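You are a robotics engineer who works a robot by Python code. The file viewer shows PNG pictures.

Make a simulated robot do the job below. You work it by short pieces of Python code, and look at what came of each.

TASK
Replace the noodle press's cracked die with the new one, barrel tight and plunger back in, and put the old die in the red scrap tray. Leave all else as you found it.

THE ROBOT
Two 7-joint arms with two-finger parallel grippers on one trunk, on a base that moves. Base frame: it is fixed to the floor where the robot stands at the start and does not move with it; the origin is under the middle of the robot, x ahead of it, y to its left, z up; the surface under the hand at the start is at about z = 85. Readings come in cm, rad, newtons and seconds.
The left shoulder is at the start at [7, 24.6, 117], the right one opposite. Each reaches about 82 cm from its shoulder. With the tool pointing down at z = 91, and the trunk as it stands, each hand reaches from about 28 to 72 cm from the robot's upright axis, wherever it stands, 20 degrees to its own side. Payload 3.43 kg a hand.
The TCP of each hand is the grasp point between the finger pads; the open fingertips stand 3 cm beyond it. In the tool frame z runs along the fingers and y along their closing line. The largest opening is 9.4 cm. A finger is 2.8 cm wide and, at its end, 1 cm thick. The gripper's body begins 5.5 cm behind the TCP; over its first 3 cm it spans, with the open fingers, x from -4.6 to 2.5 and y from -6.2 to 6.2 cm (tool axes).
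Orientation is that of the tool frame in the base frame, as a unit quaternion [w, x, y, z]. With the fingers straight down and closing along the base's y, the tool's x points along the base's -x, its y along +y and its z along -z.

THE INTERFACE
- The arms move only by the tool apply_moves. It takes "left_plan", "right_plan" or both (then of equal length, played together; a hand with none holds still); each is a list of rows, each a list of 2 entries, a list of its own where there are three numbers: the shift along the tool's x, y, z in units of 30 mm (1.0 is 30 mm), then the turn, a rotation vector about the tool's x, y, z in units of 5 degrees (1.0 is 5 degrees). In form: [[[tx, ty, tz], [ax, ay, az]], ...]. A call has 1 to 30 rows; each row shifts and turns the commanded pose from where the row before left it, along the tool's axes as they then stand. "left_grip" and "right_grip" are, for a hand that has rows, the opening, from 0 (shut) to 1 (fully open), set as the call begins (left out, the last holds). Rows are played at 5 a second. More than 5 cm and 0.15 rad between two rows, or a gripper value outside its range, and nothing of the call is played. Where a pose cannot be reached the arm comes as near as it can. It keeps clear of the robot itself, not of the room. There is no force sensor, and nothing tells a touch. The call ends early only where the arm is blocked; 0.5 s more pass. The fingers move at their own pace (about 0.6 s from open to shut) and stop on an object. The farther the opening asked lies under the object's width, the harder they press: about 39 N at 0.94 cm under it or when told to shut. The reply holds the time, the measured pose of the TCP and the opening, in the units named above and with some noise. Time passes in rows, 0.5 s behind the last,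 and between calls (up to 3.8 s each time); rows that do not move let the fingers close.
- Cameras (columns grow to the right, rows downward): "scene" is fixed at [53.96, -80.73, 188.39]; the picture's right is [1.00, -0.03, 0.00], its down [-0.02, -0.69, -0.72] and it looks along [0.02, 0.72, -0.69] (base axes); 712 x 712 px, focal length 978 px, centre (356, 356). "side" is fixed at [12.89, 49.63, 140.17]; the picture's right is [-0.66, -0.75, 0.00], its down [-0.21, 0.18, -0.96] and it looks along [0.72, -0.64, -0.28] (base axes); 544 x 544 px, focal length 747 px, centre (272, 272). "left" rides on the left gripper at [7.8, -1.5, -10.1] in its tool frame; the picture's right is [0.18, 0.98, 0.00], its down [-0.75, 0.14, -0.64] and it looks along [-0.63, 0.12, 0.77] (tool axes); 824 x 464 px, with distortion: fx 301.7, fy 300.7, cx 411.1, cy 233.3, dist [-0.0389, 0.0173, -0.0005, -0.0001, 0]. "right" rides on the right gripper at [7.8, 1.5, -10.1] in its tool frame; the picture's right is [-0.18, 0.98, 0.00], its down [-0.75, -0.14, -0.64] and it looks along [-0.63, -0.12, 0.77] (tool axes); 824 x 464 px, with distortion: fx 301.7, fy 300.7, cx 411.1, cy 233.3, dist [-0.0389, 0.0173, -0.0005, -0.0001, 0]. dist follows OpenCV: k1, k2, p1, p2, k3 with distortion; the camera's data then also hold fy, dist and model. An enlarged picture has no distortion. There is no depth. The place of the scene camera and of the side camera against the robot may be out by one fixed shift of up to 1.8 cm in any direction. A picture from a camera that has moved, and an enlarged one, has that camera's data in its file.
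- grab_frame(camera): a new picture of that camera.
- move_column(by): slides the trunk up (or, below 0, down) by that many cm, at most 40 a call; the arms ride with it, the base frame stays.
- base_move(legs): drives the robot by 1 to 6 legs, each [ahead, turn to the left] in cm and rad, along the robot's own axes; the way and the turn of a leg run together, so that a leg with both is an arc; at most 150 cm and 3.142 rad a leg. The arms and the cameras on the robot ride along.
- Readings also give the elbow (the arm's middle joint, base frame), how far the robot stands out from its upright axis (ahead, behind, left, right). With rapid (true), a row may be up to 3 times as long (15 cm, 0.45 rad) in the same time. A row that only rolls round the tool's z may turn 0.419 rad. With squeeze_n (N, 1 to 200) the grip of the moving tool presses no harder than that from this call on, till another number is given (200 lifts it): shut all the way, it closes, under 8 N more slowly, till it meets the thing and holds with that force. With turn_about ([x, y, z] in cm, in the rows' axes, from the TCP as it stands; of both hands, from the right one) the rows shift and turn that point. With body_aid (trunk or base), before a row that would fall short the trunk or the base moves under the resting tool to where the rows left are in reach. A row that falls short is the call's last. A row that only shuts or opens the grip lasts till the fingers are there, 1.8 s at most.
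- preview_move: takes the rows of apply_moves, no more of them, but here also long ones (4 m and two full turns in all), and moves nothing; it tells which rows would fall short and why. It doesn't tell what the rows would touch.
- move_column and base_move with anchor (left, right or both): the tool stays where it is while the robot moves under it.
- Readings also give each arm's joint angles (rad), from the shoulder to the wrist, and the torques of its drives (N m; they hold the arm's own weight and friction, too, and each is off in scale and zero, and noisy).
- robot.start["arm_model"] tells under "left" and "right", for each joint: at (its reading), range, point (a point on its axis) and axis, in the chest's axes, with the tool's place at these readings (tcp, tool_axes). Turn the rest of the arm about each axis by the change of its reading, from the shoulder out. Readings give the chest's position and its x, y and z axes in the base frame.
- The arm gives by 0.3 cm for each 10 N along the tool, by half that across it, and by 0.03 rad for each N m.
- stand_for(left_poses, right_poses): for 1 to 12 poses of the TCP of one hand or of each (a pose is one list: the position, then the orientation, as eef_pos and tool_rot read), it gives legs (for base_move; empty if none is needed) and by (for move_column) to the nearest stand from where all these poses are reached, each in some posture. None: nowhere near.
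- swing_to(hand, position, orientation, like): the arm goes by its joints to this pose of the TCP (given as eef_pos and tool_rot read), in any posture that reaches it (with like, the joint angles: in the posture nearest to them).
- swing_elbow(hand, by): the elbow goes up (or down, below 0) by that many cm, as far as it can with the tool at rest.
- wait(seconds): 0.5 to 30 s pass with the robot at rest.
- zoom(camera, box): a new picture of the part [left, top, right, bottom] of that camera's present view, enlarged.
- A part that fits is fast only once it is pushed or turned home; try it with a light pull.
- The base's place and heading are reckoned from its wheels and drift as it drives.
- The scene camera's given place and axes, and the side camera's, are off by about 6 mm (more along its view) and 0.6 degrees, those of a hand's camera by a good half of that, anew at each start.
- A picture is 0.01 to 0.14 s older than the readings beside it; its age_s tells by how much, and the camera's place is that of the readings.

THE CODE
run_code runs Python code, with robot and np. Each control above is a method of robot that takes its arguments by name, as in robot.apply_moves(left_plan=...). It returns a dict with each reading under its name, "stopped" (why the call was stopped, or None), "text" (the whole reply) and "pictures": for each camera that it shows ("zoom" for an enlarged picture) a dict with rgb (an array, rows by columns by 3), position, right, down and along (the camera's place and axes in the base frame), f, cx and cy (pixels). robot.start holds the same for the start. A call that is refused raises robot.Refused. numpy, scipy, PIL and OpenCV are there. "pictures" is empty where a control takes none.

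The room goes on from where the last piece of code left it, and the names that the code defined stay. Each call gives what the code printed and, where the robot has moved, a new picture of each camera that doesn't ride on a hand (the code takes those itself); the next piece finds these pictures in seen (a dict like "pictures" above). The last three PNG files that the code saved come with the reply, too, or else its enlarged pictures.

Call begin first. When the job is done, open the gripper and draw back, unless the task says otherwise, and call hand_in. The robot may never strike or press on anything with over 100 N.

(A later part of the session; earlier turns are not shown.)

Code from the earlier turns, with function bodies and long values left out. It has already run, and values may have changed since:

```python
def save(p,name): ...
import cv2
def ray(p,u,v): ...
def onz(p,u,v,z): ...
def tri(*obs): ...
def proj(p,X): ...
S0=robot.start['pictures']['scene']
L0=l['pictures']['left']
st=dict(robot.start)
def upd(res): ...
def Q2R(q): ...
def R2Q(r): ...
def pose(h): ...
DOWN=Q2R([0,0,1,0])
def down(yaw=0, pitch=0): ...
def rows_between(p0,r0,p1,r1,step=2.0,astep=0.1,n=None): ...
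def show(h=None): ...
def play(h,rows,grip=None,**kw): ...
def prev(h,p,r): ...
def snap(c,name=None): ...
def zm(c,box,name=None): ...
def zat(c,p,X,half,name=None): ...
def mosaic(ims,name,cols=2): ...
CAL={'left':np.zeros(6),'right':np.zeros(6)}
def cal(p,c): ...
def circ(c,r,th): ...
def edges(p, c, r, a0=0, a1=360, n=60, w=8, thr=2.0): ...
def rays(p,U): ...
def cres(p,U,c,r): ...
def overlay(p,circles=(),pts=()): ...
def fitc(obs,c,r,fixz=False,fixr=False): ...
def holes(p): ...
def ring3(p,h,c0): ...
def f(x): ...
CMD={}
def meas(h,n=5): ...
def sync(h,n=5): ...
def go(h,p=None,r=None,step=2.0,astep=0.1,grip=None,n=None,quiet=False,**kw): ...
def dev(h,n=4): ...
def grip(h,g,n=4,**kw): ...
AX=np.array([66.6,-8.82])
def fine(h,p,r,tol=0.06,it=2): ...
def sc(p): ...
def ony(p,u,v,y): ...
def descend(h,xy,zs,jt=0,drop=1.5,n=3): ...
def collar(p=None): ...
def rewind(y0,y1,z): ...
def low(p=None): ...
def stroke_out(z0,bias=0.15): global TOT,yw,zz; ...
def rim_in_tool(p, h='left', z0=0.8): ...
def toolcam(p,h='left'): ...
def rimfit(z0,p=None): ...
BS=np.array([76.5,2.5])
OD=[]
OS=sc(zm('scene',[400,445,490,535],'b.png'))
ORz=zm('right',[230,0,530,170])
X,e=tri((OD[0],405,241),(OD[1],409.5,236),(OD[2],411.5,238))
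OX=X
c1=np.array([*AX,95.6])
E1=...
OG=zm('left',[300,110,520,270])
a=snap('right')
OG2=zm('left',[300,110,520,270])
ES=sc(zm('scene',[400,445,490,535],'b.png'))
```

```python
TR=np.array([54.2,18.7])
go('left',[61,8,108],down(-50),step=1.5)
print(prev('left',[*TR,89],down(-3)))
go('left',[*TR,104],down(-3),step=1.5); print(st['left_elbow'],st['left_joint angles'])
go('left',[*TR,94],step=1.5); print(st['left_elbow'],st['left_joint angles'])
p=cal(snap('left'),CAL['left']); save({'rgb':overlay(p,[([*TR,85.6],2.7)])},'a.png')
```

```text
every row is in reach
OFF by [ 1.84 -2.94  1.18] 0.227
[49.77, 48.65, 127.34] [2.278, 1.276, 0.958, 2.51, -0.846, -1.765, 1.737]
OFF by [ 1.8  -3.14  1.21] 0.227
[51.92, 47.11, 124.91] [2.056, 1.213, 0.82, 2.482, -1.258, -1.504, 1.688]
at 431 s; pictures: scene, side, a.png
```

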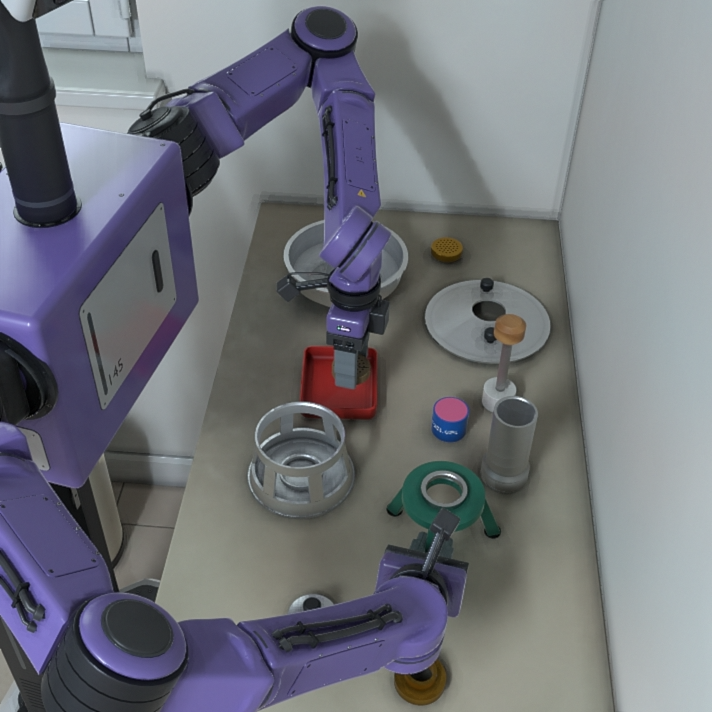

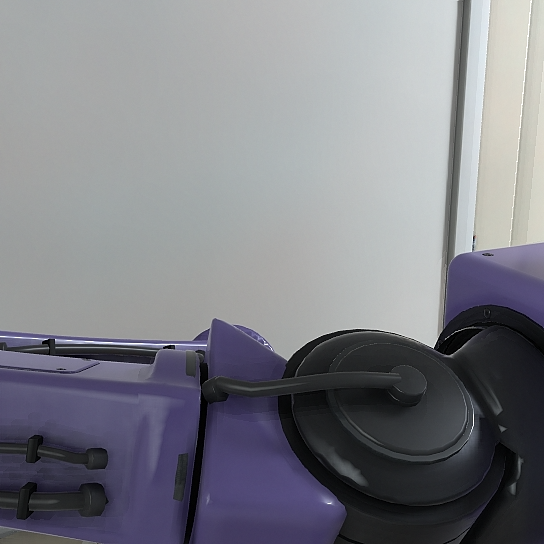

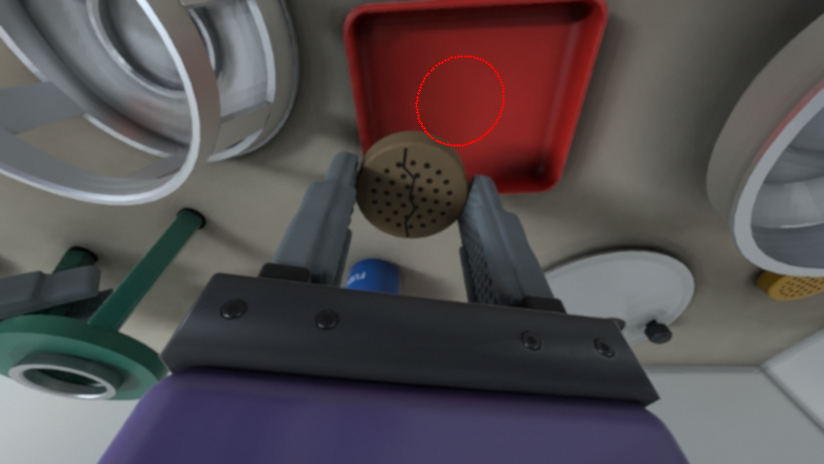

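```python
_go=go
def go(h,p=None,r=None,**kw):
    res=_go(h,p,r,**kw)
    p2,r2=pose(h)
    if np.linalg.norm(p2-CMD[h][0])>1.0 or (r2.inv()*CMD[h][1]).magnitude()>0.08:
        CMD[h]=(p2,r2); raise RuntimeError('fell short: '+res['text'])
    return res
sync('left',3)
TR=np.array([54.7,18.2])
go('left',[*TR,92.2],down(-5),step=0.8); print(st['left_joint angles'])
go('left',[*TR,90.0],step=0.6); print(st['left_joint angles'],st['left_elbow'])
zt=descend('left',TR,np.arange(89.6,88.2,-0.15),drop=0.9)
snap('left','a.png')
```

```text
OFF by [ 0.49 -0.32  0.33] 0.032
[2.023, 1.325, 0.733, 2.512, -1.403, -1.48, 1.798]
OFF by [ 0.51 -0.39  0.3 ] 0.032
[1.963, 1.281, 0.709, 2.478, -1.494, -1.403, 1.796] [51.09, 48.3, 122.63]
89.6 [ 0.54 -0.39  0.35] [-0.33  0.24 -1.88] [11.24 -2.26  5.01  1.45 -0.    0.11  0.1 ]
89.45 [ 0.6  -0.45  0.47] [-0.33  0.24 -1.88] [11.37 -2.14  5.03  1.44 -0.    0.11  0.08]
89.3 [ 0.44 -0.51  0.49] [-0.33  0.24 -1.88] [10.98 -1.92  5.    1.62  0.02  0.12  0.07]
89.15 [ 0.46 -0.38  0.33] [-0.33  0.24 -1.88] [11.06 -2.    4.96  1.67  0.03  0.09  0.06]
89.0 [ 0.49 -0.45  0.48] [-0.33  0.24 -1.88] [11.27 -2.04  4.85  1.65 -0.01  0.11  0.1 ]
88.85 [ 0.63 -0.27  0.56] [-0.33  0.24 -1.88] [11.09 -2.12  5.1   1.61  0.02  0.12  0.07]
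88.7 [ 0.5  -0.41  0.51] [-0.22  0.24 -1.88] [ 9.92 -1.87  4.21  1.47  0.08  0.24  0.09]
contact
at 449 s; pictures: scene, side, a.png
```

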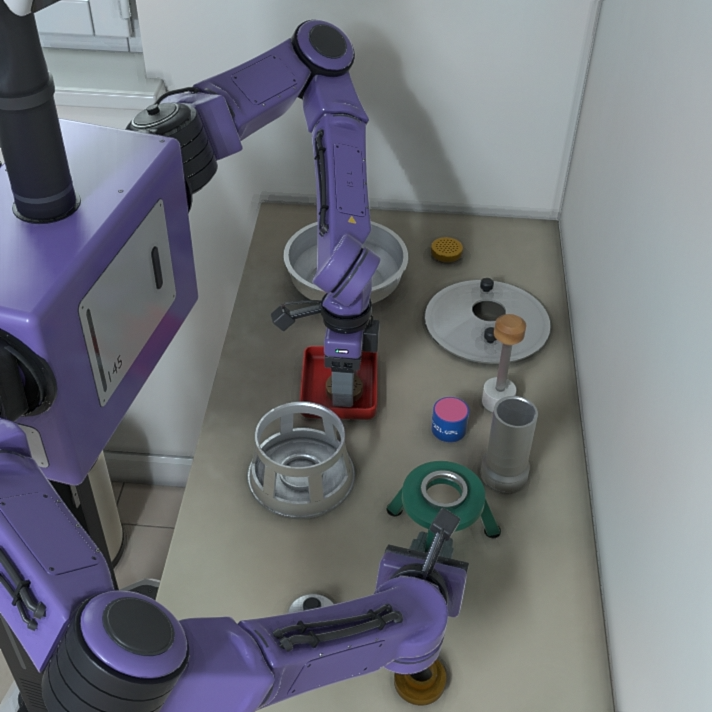

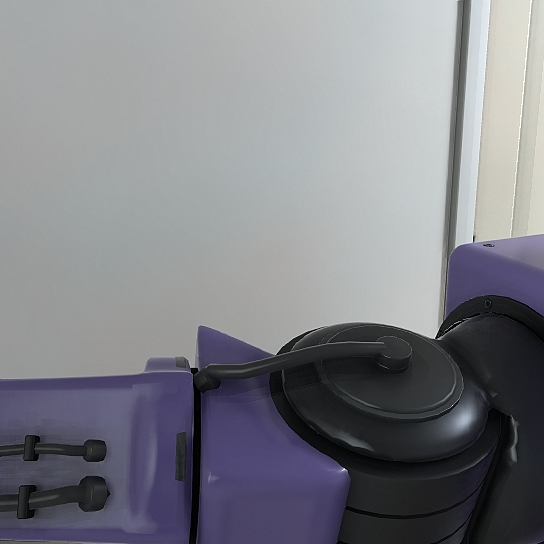

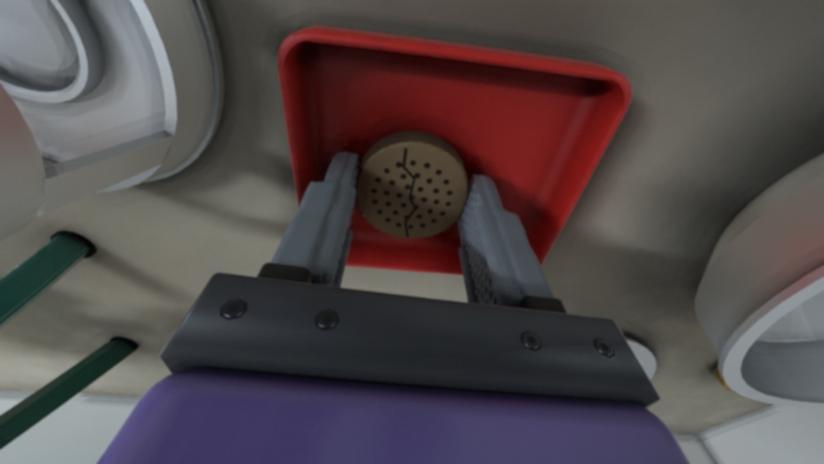

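```python
grip('left',0.68,4)
go('left',[54.7,18.2,91.3],step=0.8,quiet=True)
go('left',[58.5,16.5,97],step=1.2,quiet=True); sync('left',2)
go('left',[65,17,110],down(0),step=2,grip=0.8)
go('left',[71,36,108],down(0),step=2.5); print(st['left_elbow'],st['left_joint angles'])
go('left',[73.2,51.4,102],down(0),step=2); print(st['left_elbow'],st['left_joint angles'])
snap('left','a.png')
```

```text
Traceback (most recent call last):
  File "code49", line 4, in <module>
    go('left',[58.5,16.5,97],step=1.2,quiet=True); sync('left',2)
    ~~^^^^^^^^^^^^^^^^^^^^^^^^^^^^^^^^^^^^^^^^^^^
  File "code48", line 7, in go
    CMD[h]=(p2,r2); raise RuntimeError('fell short: '+res['text'])
                    ^^^^^^^^^^^^^^^^^^^^^^^^^^^^^^^^^^^^^^^^^^^^^^
RuntimeError: fell short: t: 453.4
left_eef_pos: [59.12, 15.75, 97.45]
left_tool_rot: [-0.002, 0.06, 0.998, -0.002]
left_width: 6.43
left_joint angles: [2.08, 1.223, 0.867, 2.403, -1.166, -1.543, 1.766]
left_joint torques: [12.58, -3.71, 5.68, -0.42, 0.06, 0.12, 0.02]
left_elbow: [51.69, 47.48, 125.62]
right_eef_pos: [64.99, -14.2, 90.33]
right_tool_rot: [-0.293, 0.699, 0.524, 0.389]
right_width: 2.05
right_joint angles: [1.522, 0.67, 1.026, 1.588, -0.037, -0.634, 1.52]
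right_joint torques: [15.36, 0.71, 9.08, 0.42, 0.35, -0.51, -0.21]
right_elbow: [36.28, -44.0, 118.83]
left joints allow a turn about the tool's z of: [4.712, -1.222]
trunk travel left (down, up): [-79.0, 5.0]
robot x, y, heading: [18.67, 4.35, -0.306]
stands out: [55.3, 27.2, 58.3, 48.6]
chest position: [18.87, 4.12, 121.22]
chest axes: [[0.9537, -0.3009, -0.0005], [0.3009, 0.9537, -0.0001], [0.0006, -0.0001, 1.0]]
at 453 s; pictures: scene, side
```

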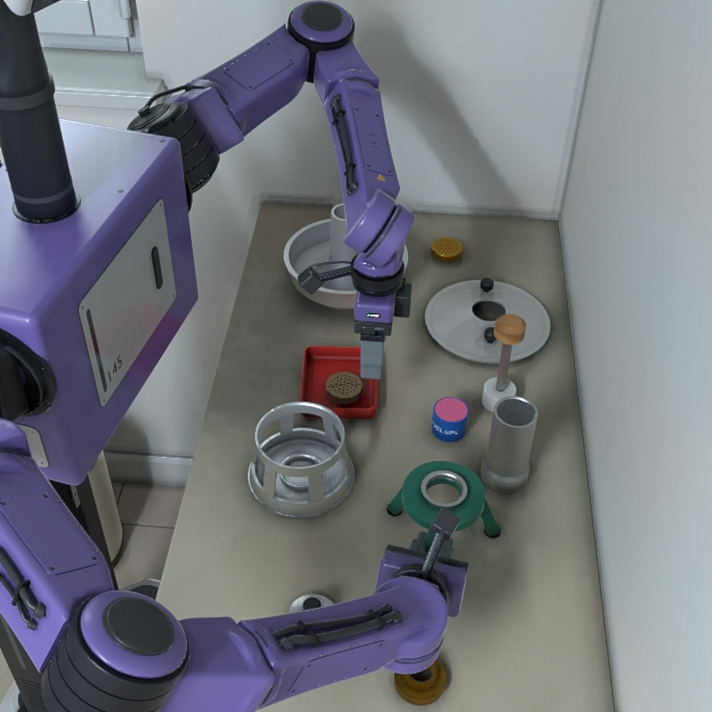

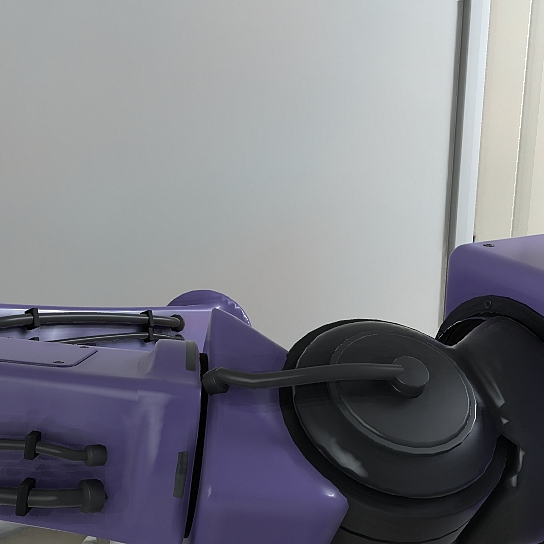

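```python
sync('left',2)
go('left',[65,17,110],down(0),step=2,grip=0.8)
go('left',[71,36,108],down(0),step=2.5); print(st['left_elbow'],st['left_joint angles'])
go('left',[73.2,51.4,102],down(0),step=2); print(st['left_elbow'],st['left_joint angles'])
snap('left','a.png')
```

```text
OFF by [-0.21  0.31  0.16] 0.003
[42.58, 53.03, 119.36] [2.459, 1.674, 0.909, 1.962, -0.737, -2.272, 1.449]
OFF by [-0.3   0.18  0.13] 0.003
[39.93, 53.11, 115.63] [2.487, 1.833, 0.857, 1.602, -1.005, -2.19, 0.909]
at 461 s; pictures: scene, side, a.png
```

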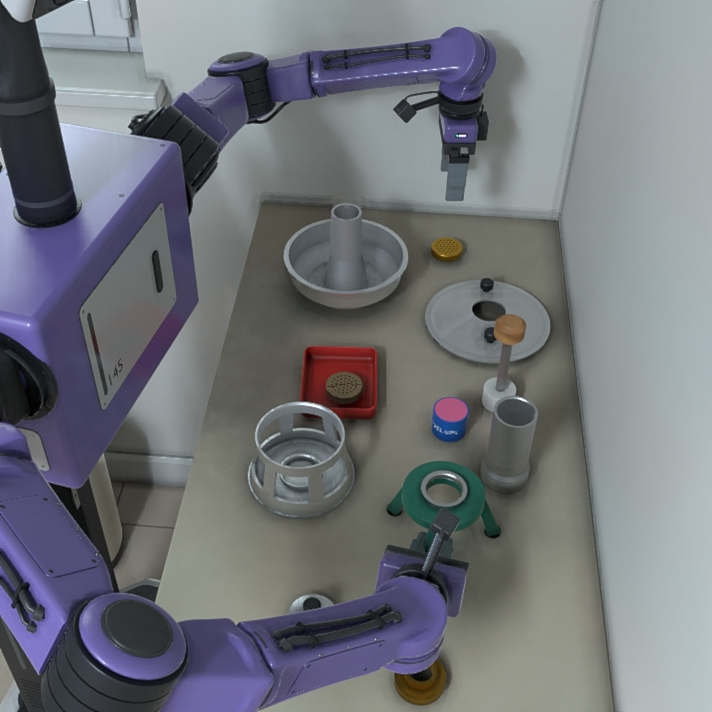

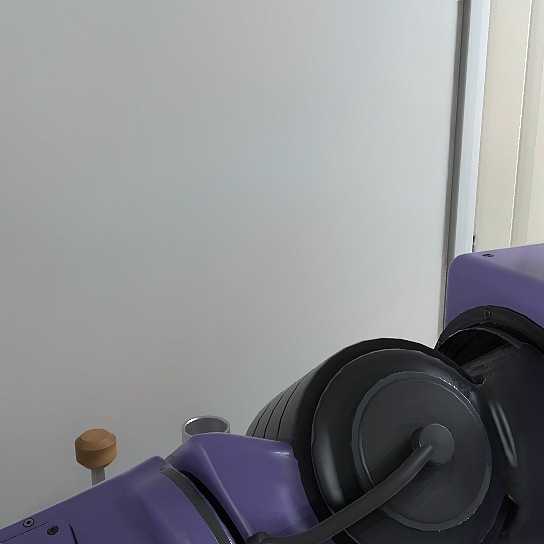

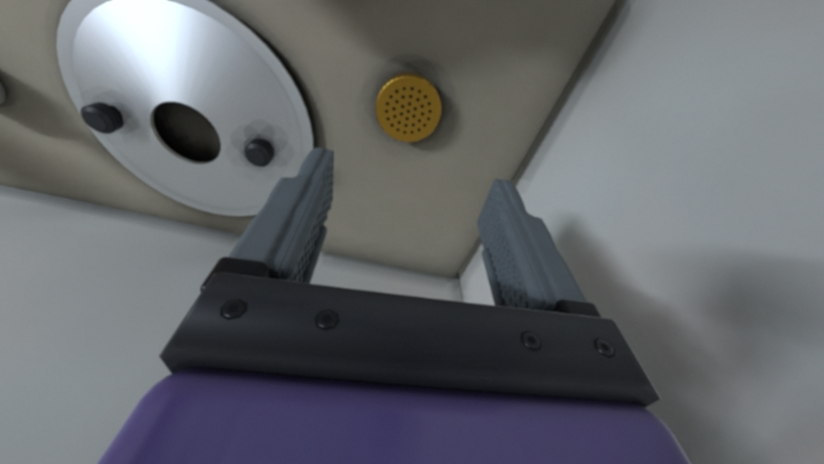

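```python
print('bowl rim',ony(sc(S0),346,256,42.4))
sync('left',2)
go('left',[73.2,51.4,95],down(-15),step=1.2); print(st['left_elbow'])
fine('left',[73.2,51.4,92],down(-15),it=1)
p=cal(zm('left',[300,70,520,230]),CAL['left']); h=holes(p); print(len(h))
def diecentre(p,z):
    h=holes(p);X=np.array([onz(p,u,v,z) for u,v in h]);c=np.median(X,0)
    X=X[np.linalg.norm(X-c,axis=1)<2.2];c=X.mean(0);d=np.linalg.norm(X-c,axis=1)
    return c,len(X),d[d>1.5].mean()
print(diecentre(p,86.7))
go('left',[73.2,51.4,88.7],step=0.6); print(dev('left',3),st['left_tq'],st['left_elbow'])
mosaic([p,snap('left')],'a.png'); zm('scene',[380,150,520,290],'b.png')
```

```text
bowl rim [55.61 42.4  91.47]
[39.7, 53.33, 114.51]
fine left (array([ 0.04,  0.13, -0.01]), array([ 0.11, -0.01, -0.2 ]))
44
(array([73.12, 51.24, 86.7 ]), 36, np.float64(1.7989799459610856))
(array([-0.11,  0.07,  0.3 ]), array([ 0.1 , -0.13, -0.21])) [  7.94 -11.93   7.08   0.78  -0.     0.07   0.07] [39.91, 52.91, 114.02]
at 472 s; pictures: scene, side, a.png, b.png
```

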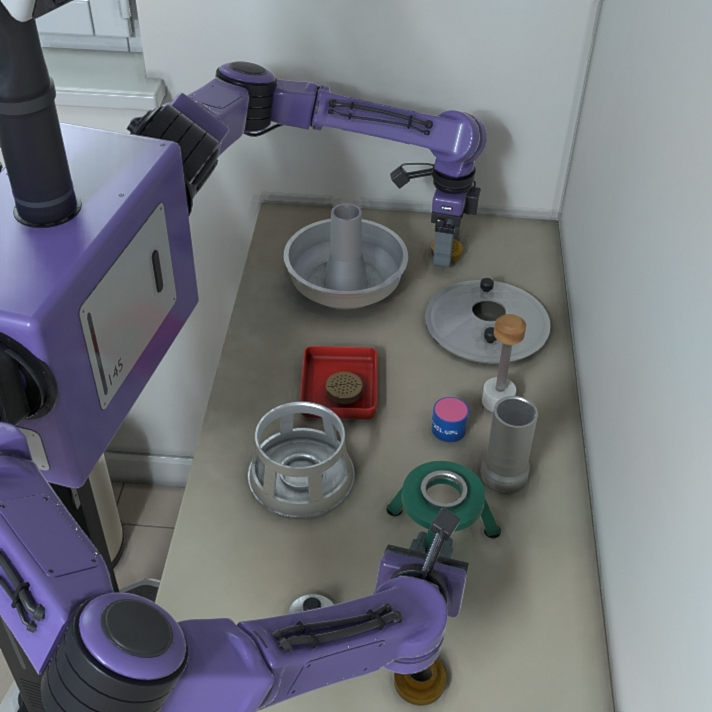

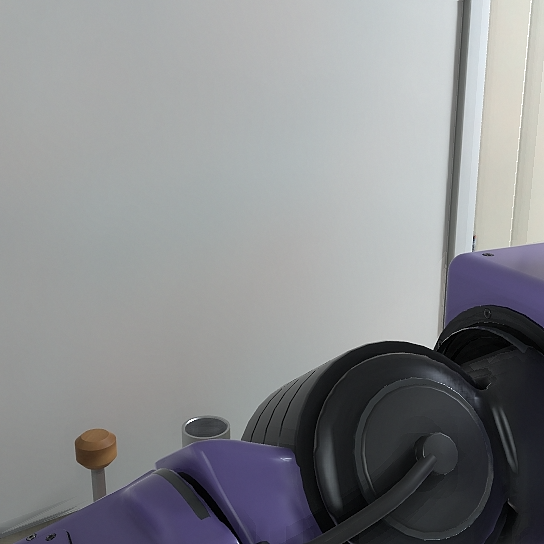

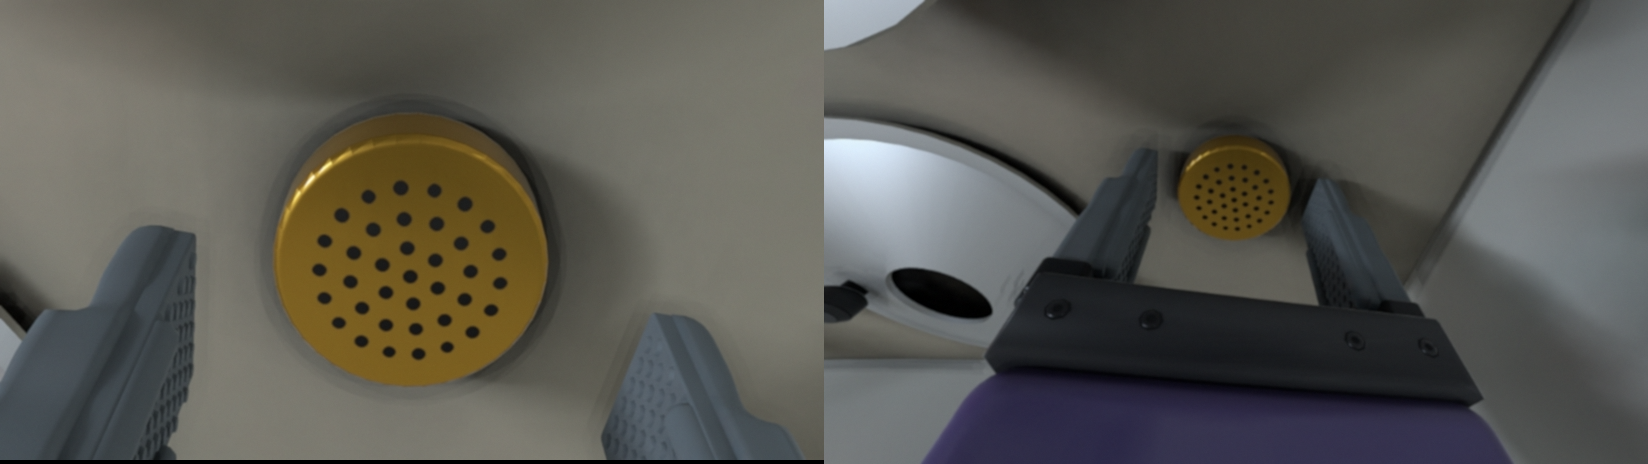

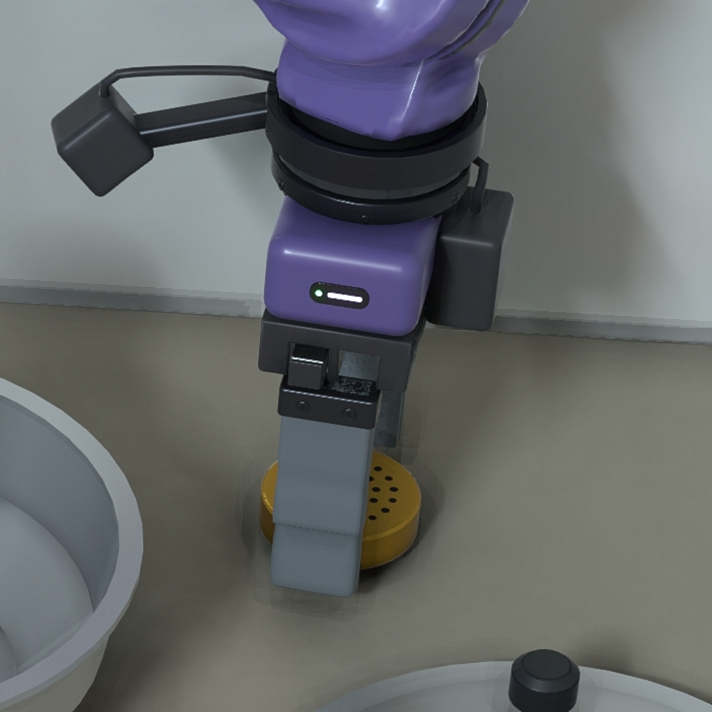

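```python
def die_in_tool(p=None,dark=None):
    p=p or zm('left',[300,110,520,270]); q=toolcam(p)
    g=p['rgb'].astype(int); brass=((g[...,0]-g[...,2])>18).astype(np.uint8)
    n,lab,s,c=cv2.connectedComponentsWithStats(1-brass)
    h=np.array([c[i] for i in range(1,n) if 40<s[i,4]<700 and s[i,4]>0.6*s[i,2]*s[i,3]])
    X=np.array([onz(q,u,v,-2.0) for u,v in h]);c=np.median(X,0);k=np.linalg.norm(X-c,axis=1)<2.3;c=X[k].mean(0)
    d=np.linalg.norm(X-c,axis=1);U=h[(d>1.5)&(d<2.1)]
    cc,r,e=fitc([(q,U)],c,1.7875,fixr=True)
    return cc,len(U),round(e,3)
print('before',die_in_tool())
print(grip('left',0,8,squeeze_n=25)); print(dev('left',2),st['left_tq'])
print('gripped',die_in_tool())
go('left',[73.2,51.4,93],step=0.6,quiet=True); print(st['left_width'],die_in_tool())
snap('left','a.png'); zm('scene',[400,190,500,290],'b.png')
```

```text
before (array([ 0.03, -0.07, -2.38]), 18, 0.003)
5.31
(array([-0.09,  0.14,  0.27]), array([ 0.01,  0.11, -0.29])) [  8.32 -12.27   7.     0.82   0.09   0.18   0.08]
gripped (array([ 0.16, -0.11, -2.2 ]), 18, 0.003)
5.31 (array([ 0.2 , -0.09, -2.12]), 18, 0.002)
at 478 s; pictures: scene, side, a.png, b.png
```

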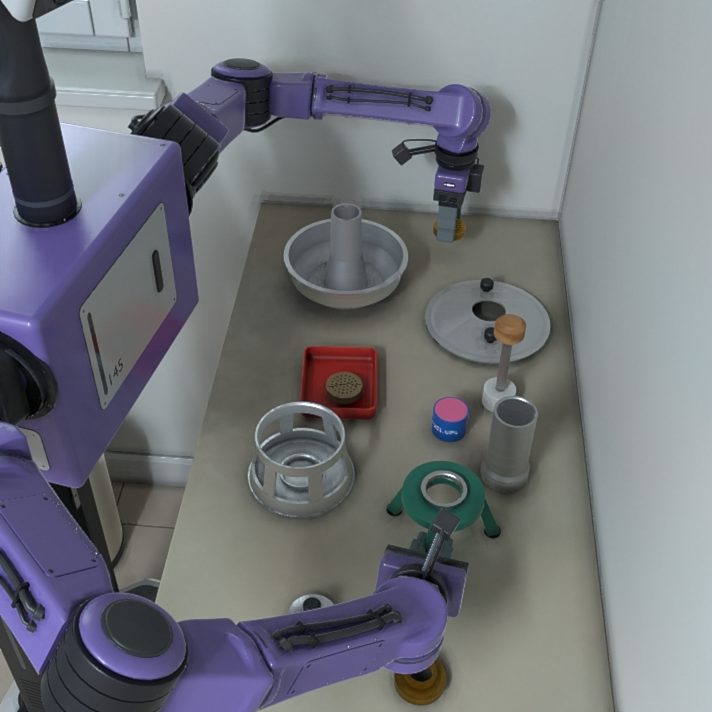

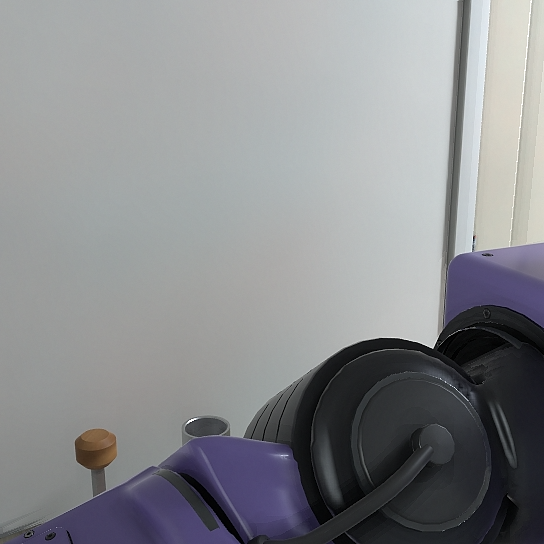

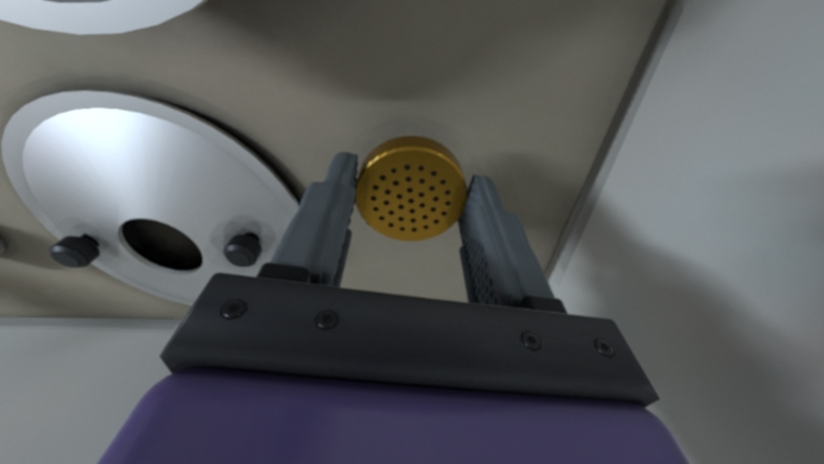

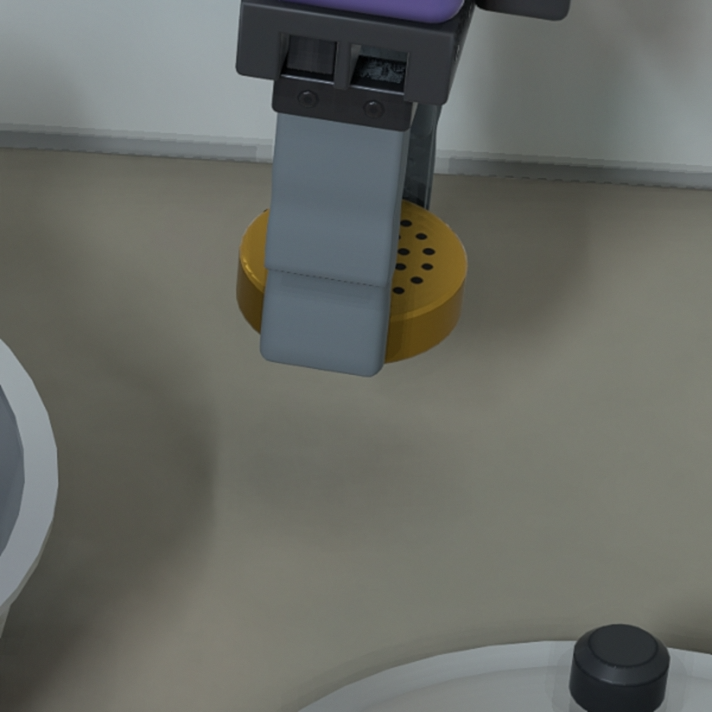

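```python
_r0=Q2R(robot.start['left_tool_rot'])
MOUNT={k:DOWN.apply(_r0.inv().apply(L0[k])) for k in('right','down','along')}; MOUNT['position']=DOWN.apply([7.8,-1.5,-10.1])
def toolcam(p,h='left'):
    q=dict(p);q.update(MOUNT);return cal(q,CAL[h])
print(die_in_tool(), 'old',die_in_tool(OG2))
go('left',[73.2,51.4,108],step=1.5,quiet=True); sync('left',2)
go('left',[70,30,110],down(-40),step=2); print(st['left_elbow'],st['left_joint angles'])
go('left',[66.5,5,110],down(-90),step=2); print(st['left_elbow'],st['left_joint angles'])
go('left',[*AX,108],down(-106),step=1.5); print(st['left_elbow'],st['left_joint angles'])
print(die_in_tool())
snap('left','a.png')
```

```text
(array([ 0.13, -0.06, -2.02]), 18, 0.002) old (array([-0.08, -0.06, -2.01]), 13, 0.003)
[45.3, 51.74, 122.77] [2.382, 1.511, 0.979, 2.021, -0.667, -2.182, 0.89]
[57.09, 37.17, 132.31] [2.159, 0.768, 1.15, 1.946, -0.654, -1.724, 0.328]
[59.78, 24.12, 131.37] [1.977, 0.321, 1.257, 1.571, -0.672, -1.684, 0.127]
(array([ 0.13, -0.06, -2.03]), 18, 0.003)
at 490 s; pictures: scene, side, a.png
```

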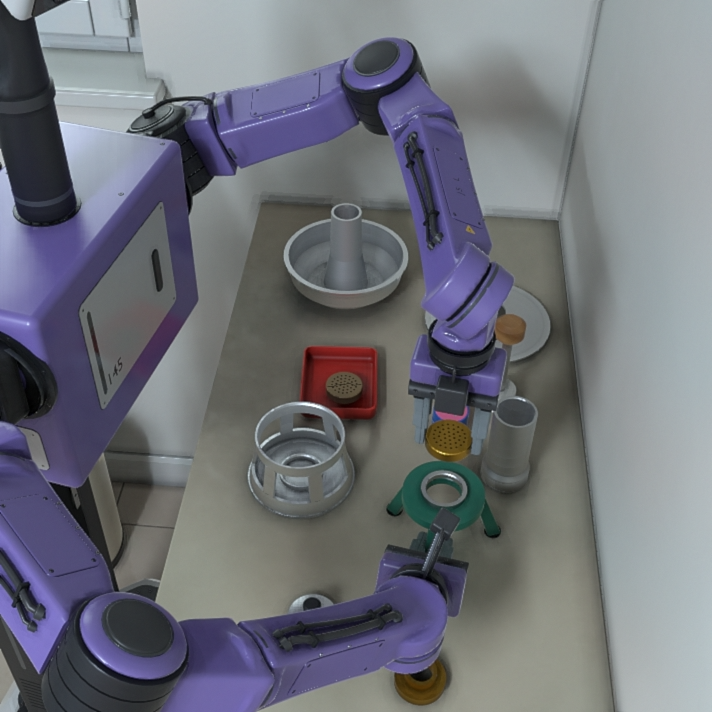

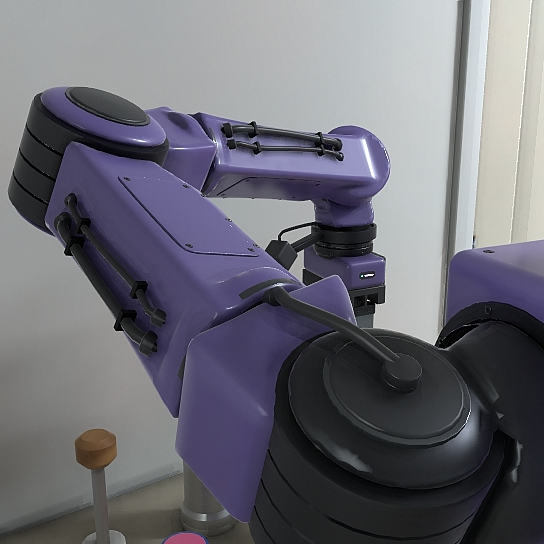

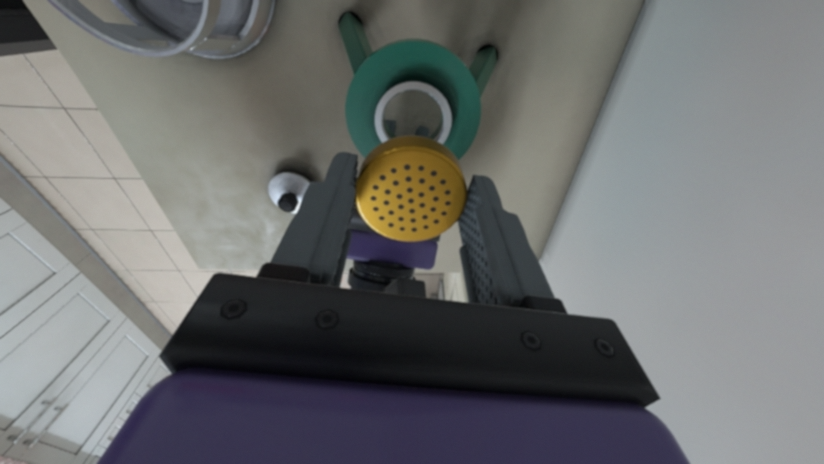

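```python
def boss_in_tool(zt,name=None):
    p=zm('left',[290,50,530,250]); q=toolcam(p)
    c=np.array([0,0,96.45-zt]); r=2.75
    for w in (10,5):
        E=edges(q,c,r,-75,75,w=w); c,r,e=fitc([(q,E)],c,r,fixz=True)
    c2=np.array([c[0],c[1],95.6-zt]); r2=4.955
    for w in (10,5):
        E2=np.vstack([edges(q,c2,r2,65,115,w=w),edges(q,c2,r2,-115,-65,w=w)]); c2,r2,e2=fitc([(q,E2)],c2,r2,fixz=True)
    print('boss',c,round(r,3),round(e,3),'plate',c2,round(r2,3),round(e2,3))
    return overlay(q,[(c,r)],[E,E2]),c,c2
fine('left',[*AX,106],down(-106),it=1)
o1=boss_in_tool(meas('left',2)[0][2])
go('left',[*AX,103.5],step=0.8); m=meas('left',3);print(m[0])
o2=boss_in_tool(m[0][2])
mosaic([o1[0],o2[0]],'a.png')
```

```text
fine left (array([ 0.07, -0.2 ,  0.06]), array([ 0.07, -0.09, -0.1 ]))
boss [ 0.5   0.11 -9.61] 3.087 0.028 plate [ -0.28  -0.17 -10.46] 4.944 0.004
[ 66.68  -9.11 103.62]
boss [-0.56  0.05 -7.17] 2.344 0.014 plate [-0.24 -0.19 -8.02] 4.954 0.003
at 499 s; pictures: scene, side, a.png
```

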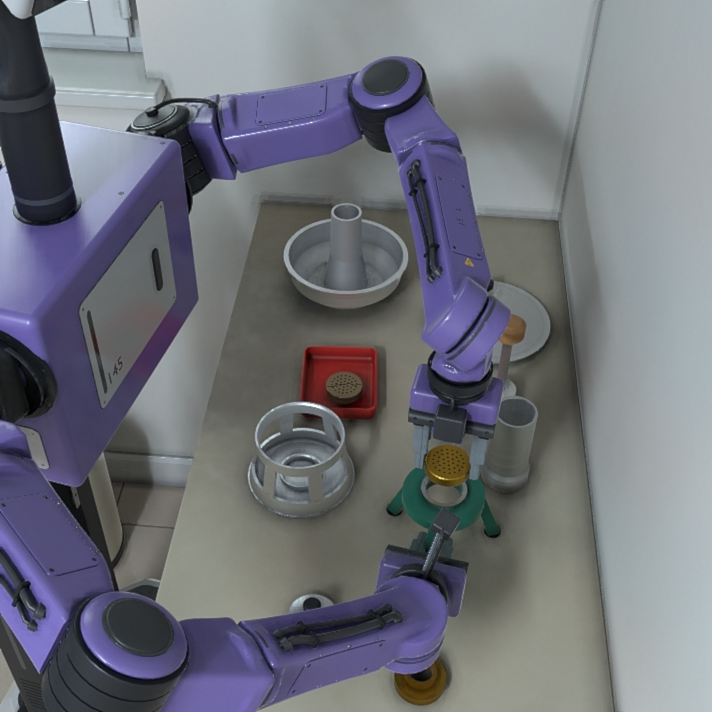

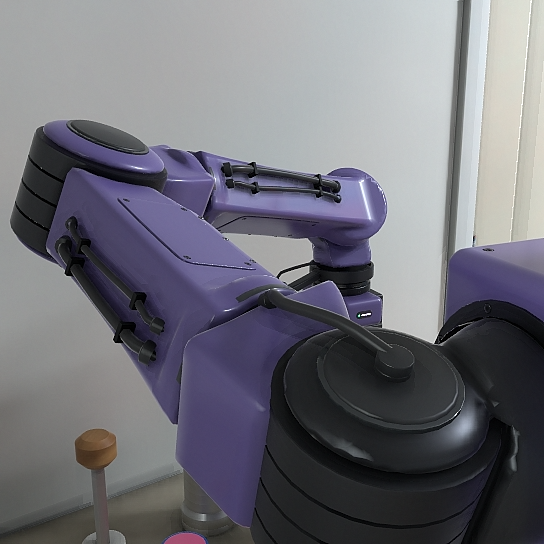

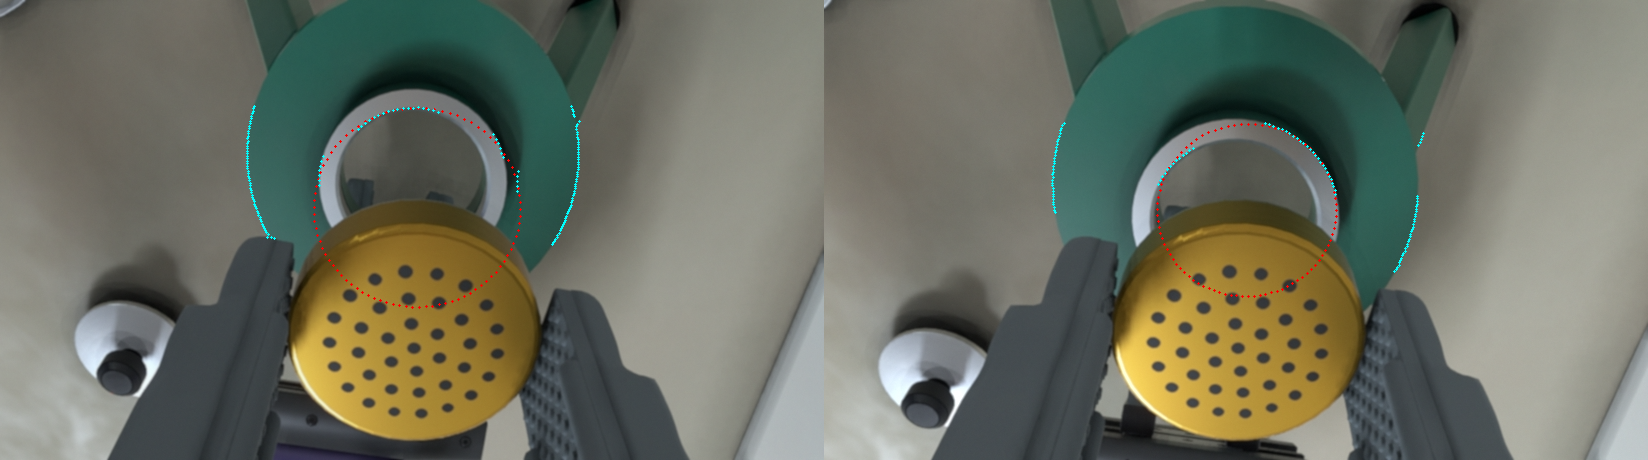

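```python
def plate_in_tool(zt,c0=(0,0)):
    p=zm('left',[290,50,530,250]); q=toolcam(p)
    c2=np.array([c0[0],c0[1],95.6-zt]); r2=4.955
    for w in (10,4):
        E2=np.vstack([edges(q,c2,r2,55,100,w=w),edges(q,c2,r2,-100,-55,w=w)]); c2,r2,e2=fitc([(q,E2)],c2,r2,fixr=True)
    return c2,overlay(q,[(c2,r2)],[E2])
DP=AX+[-0.01,0.40]
go('left',[*DP,100.6],step=0.5,quiet=True); m=meas('left',3);print(m[0],st['left_tq'])
c2,o=plate_in_tool(m[0][2],(0.1,-0.05)); print('plate',c2,'die',die_in_tool())
# scene: boss centre
cb=onz(ES,350,341,96.45);rb=2.75
for w in (10,4):
    E=edges(ES,cb,rb,0,360,n=90,w=w); cb,rb,e=fitc([(ES,E)],cb,rb,fixz=True)
print('boss in scene',cb,rb,e); CB=cb
print('old die in scene',[onz(OS,361,287.5,z) for z in (97.6,97.75,97.9)])
NS=sc(zm('scene',[400,445,490,535],'b.png'))
mosaic([o,zm('right',[230,0,530,170]),overlay(ES,[(cb,rb)],[E])],'a.png')
```

```text
[ 66.66  -8.63 100.78] [23.49  0.49  7.57 -2.41 -0.    0.14  0.09]
plate [ 0.06 -0.07 -5.18] die (array([ 0.13, -0.06, -2.02]), 18, 0.003)
boss in scene [66.35 -8.66 96.45] 2.7087319121655486 0.013511237659713515
old die in scene [array([66.46, -8.52, 97.6 ]), array([66.44, -8.64, 97.75]), array([66.42, -8.76, 97.9 ])]
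at 503 s; pictures: scene, side, b.png, a.png
```

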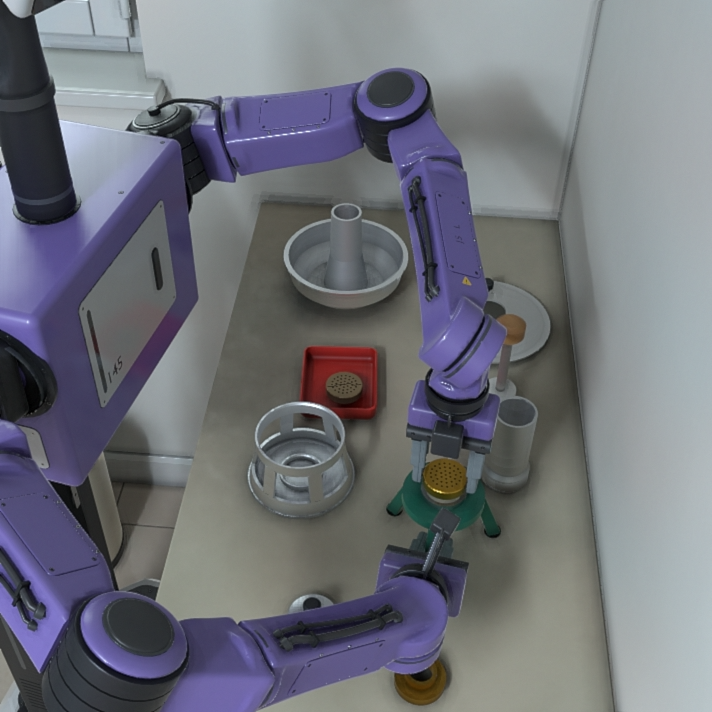

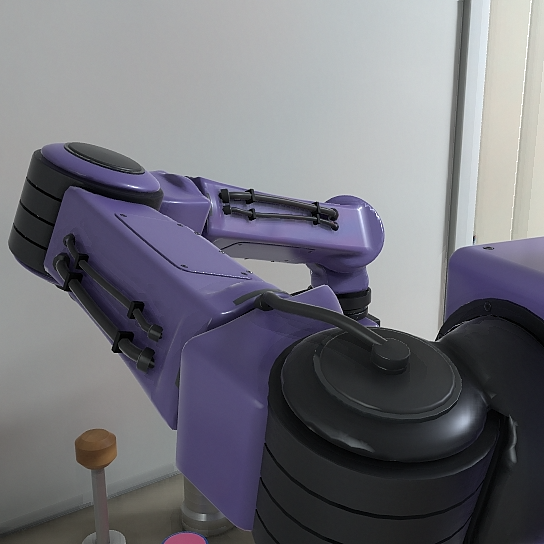

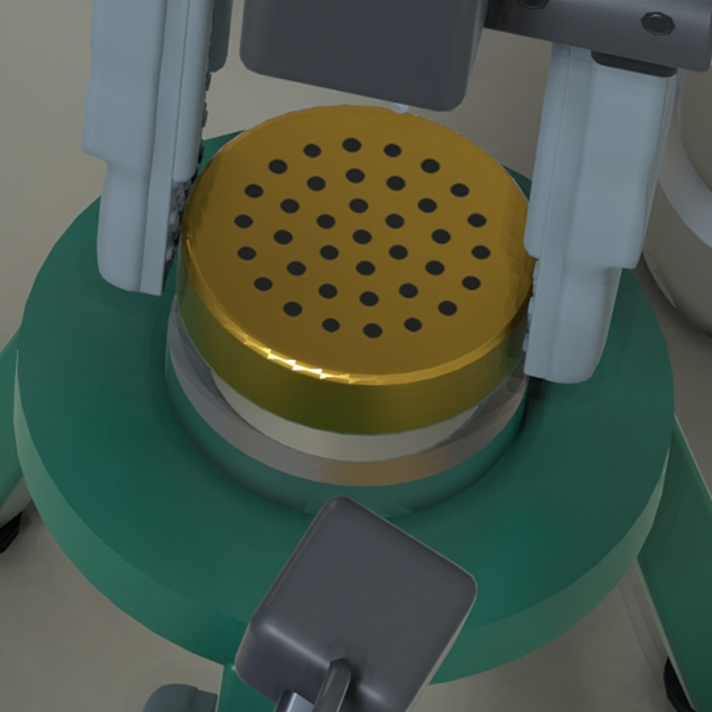

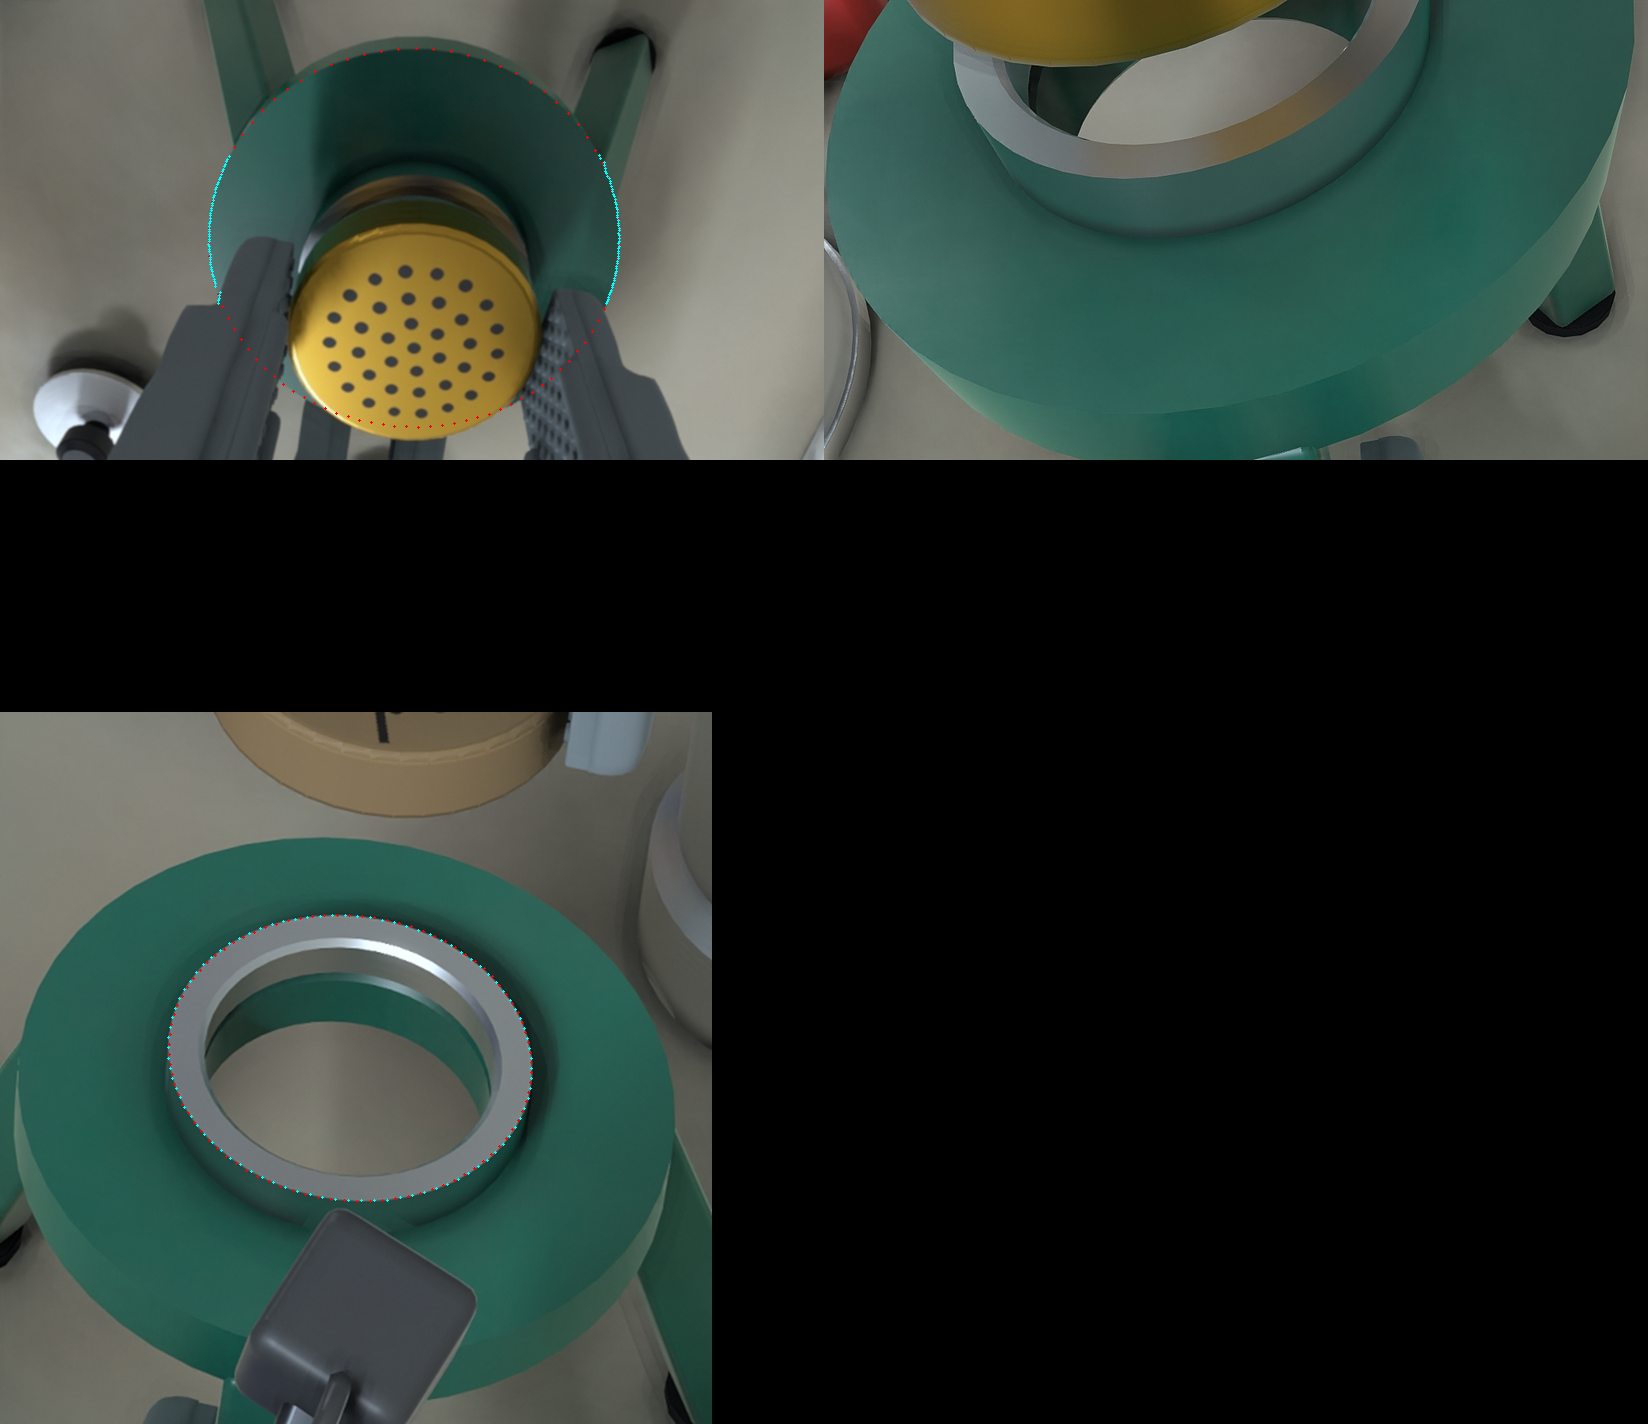

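```python
print('new die in scene',onz(NS,362,236.5,98.75))
DP=DP+[0.0,0.06]
zd=descend('left',DP,np.arange(100.0,99.0,-0.1),drop=1.0)
m=meas('left',2); c2,o=plate_in_tool(m[0][2],(0.1,-0.05)); print(m[0],'plate',c2,'die',die_in_tool())
NS=sc(zm('scene',[400,445,490,535],'b.png'))
mosaic([o,zm('right',[230,0,530,170])],'a.png')
```

```text
new die in scene [66.4  -8.48 98.75]
100.0 [-0.04 -0.2   0.06] [ 0.07 -0.09 -0.1 ] [23.62  0.48  7.46 -2.3   0.    0.07  0.07]
99.9 [ 0.07 -0.28  0.15] [ 0.07 -0.09 -0.1 ] [23.65  0.67  7.39 -2.41 -0.01  0.07  0.07]
99.8 [ 0.02 -0.16  0.18] [-0.   -0.   -0.01] [23.61  0.53  7.54 -2.25 -0.02  0.1   0.1 ]
99.7 [ 0.02 -0.16  0.28] [-0.   -0.   -0.01] [23.54  0.42  7.33 -2.2  -0.02  0.1   0.07]
99.6 [ 0.03 -0.02  0.12] [-0.   -0.   -0.01] [23.53  0.45  7.54 -2.41 -0.03  0.1   0.09]
99.5 [ 0.   -0.24  0.31] [ 0.05 -0.06 -0.01] [22.6   0.76  6.55 -2.21 -0.03 -0.32  0.08]
contact
[66.59 -8.6  99.81] plate [ 0.14 -0.01 -4.17] die (array([ 0.13, -0.06, -2.03]), 18, 0.003)
at 516 s; pictures: scene, side, b.png, a.png
```

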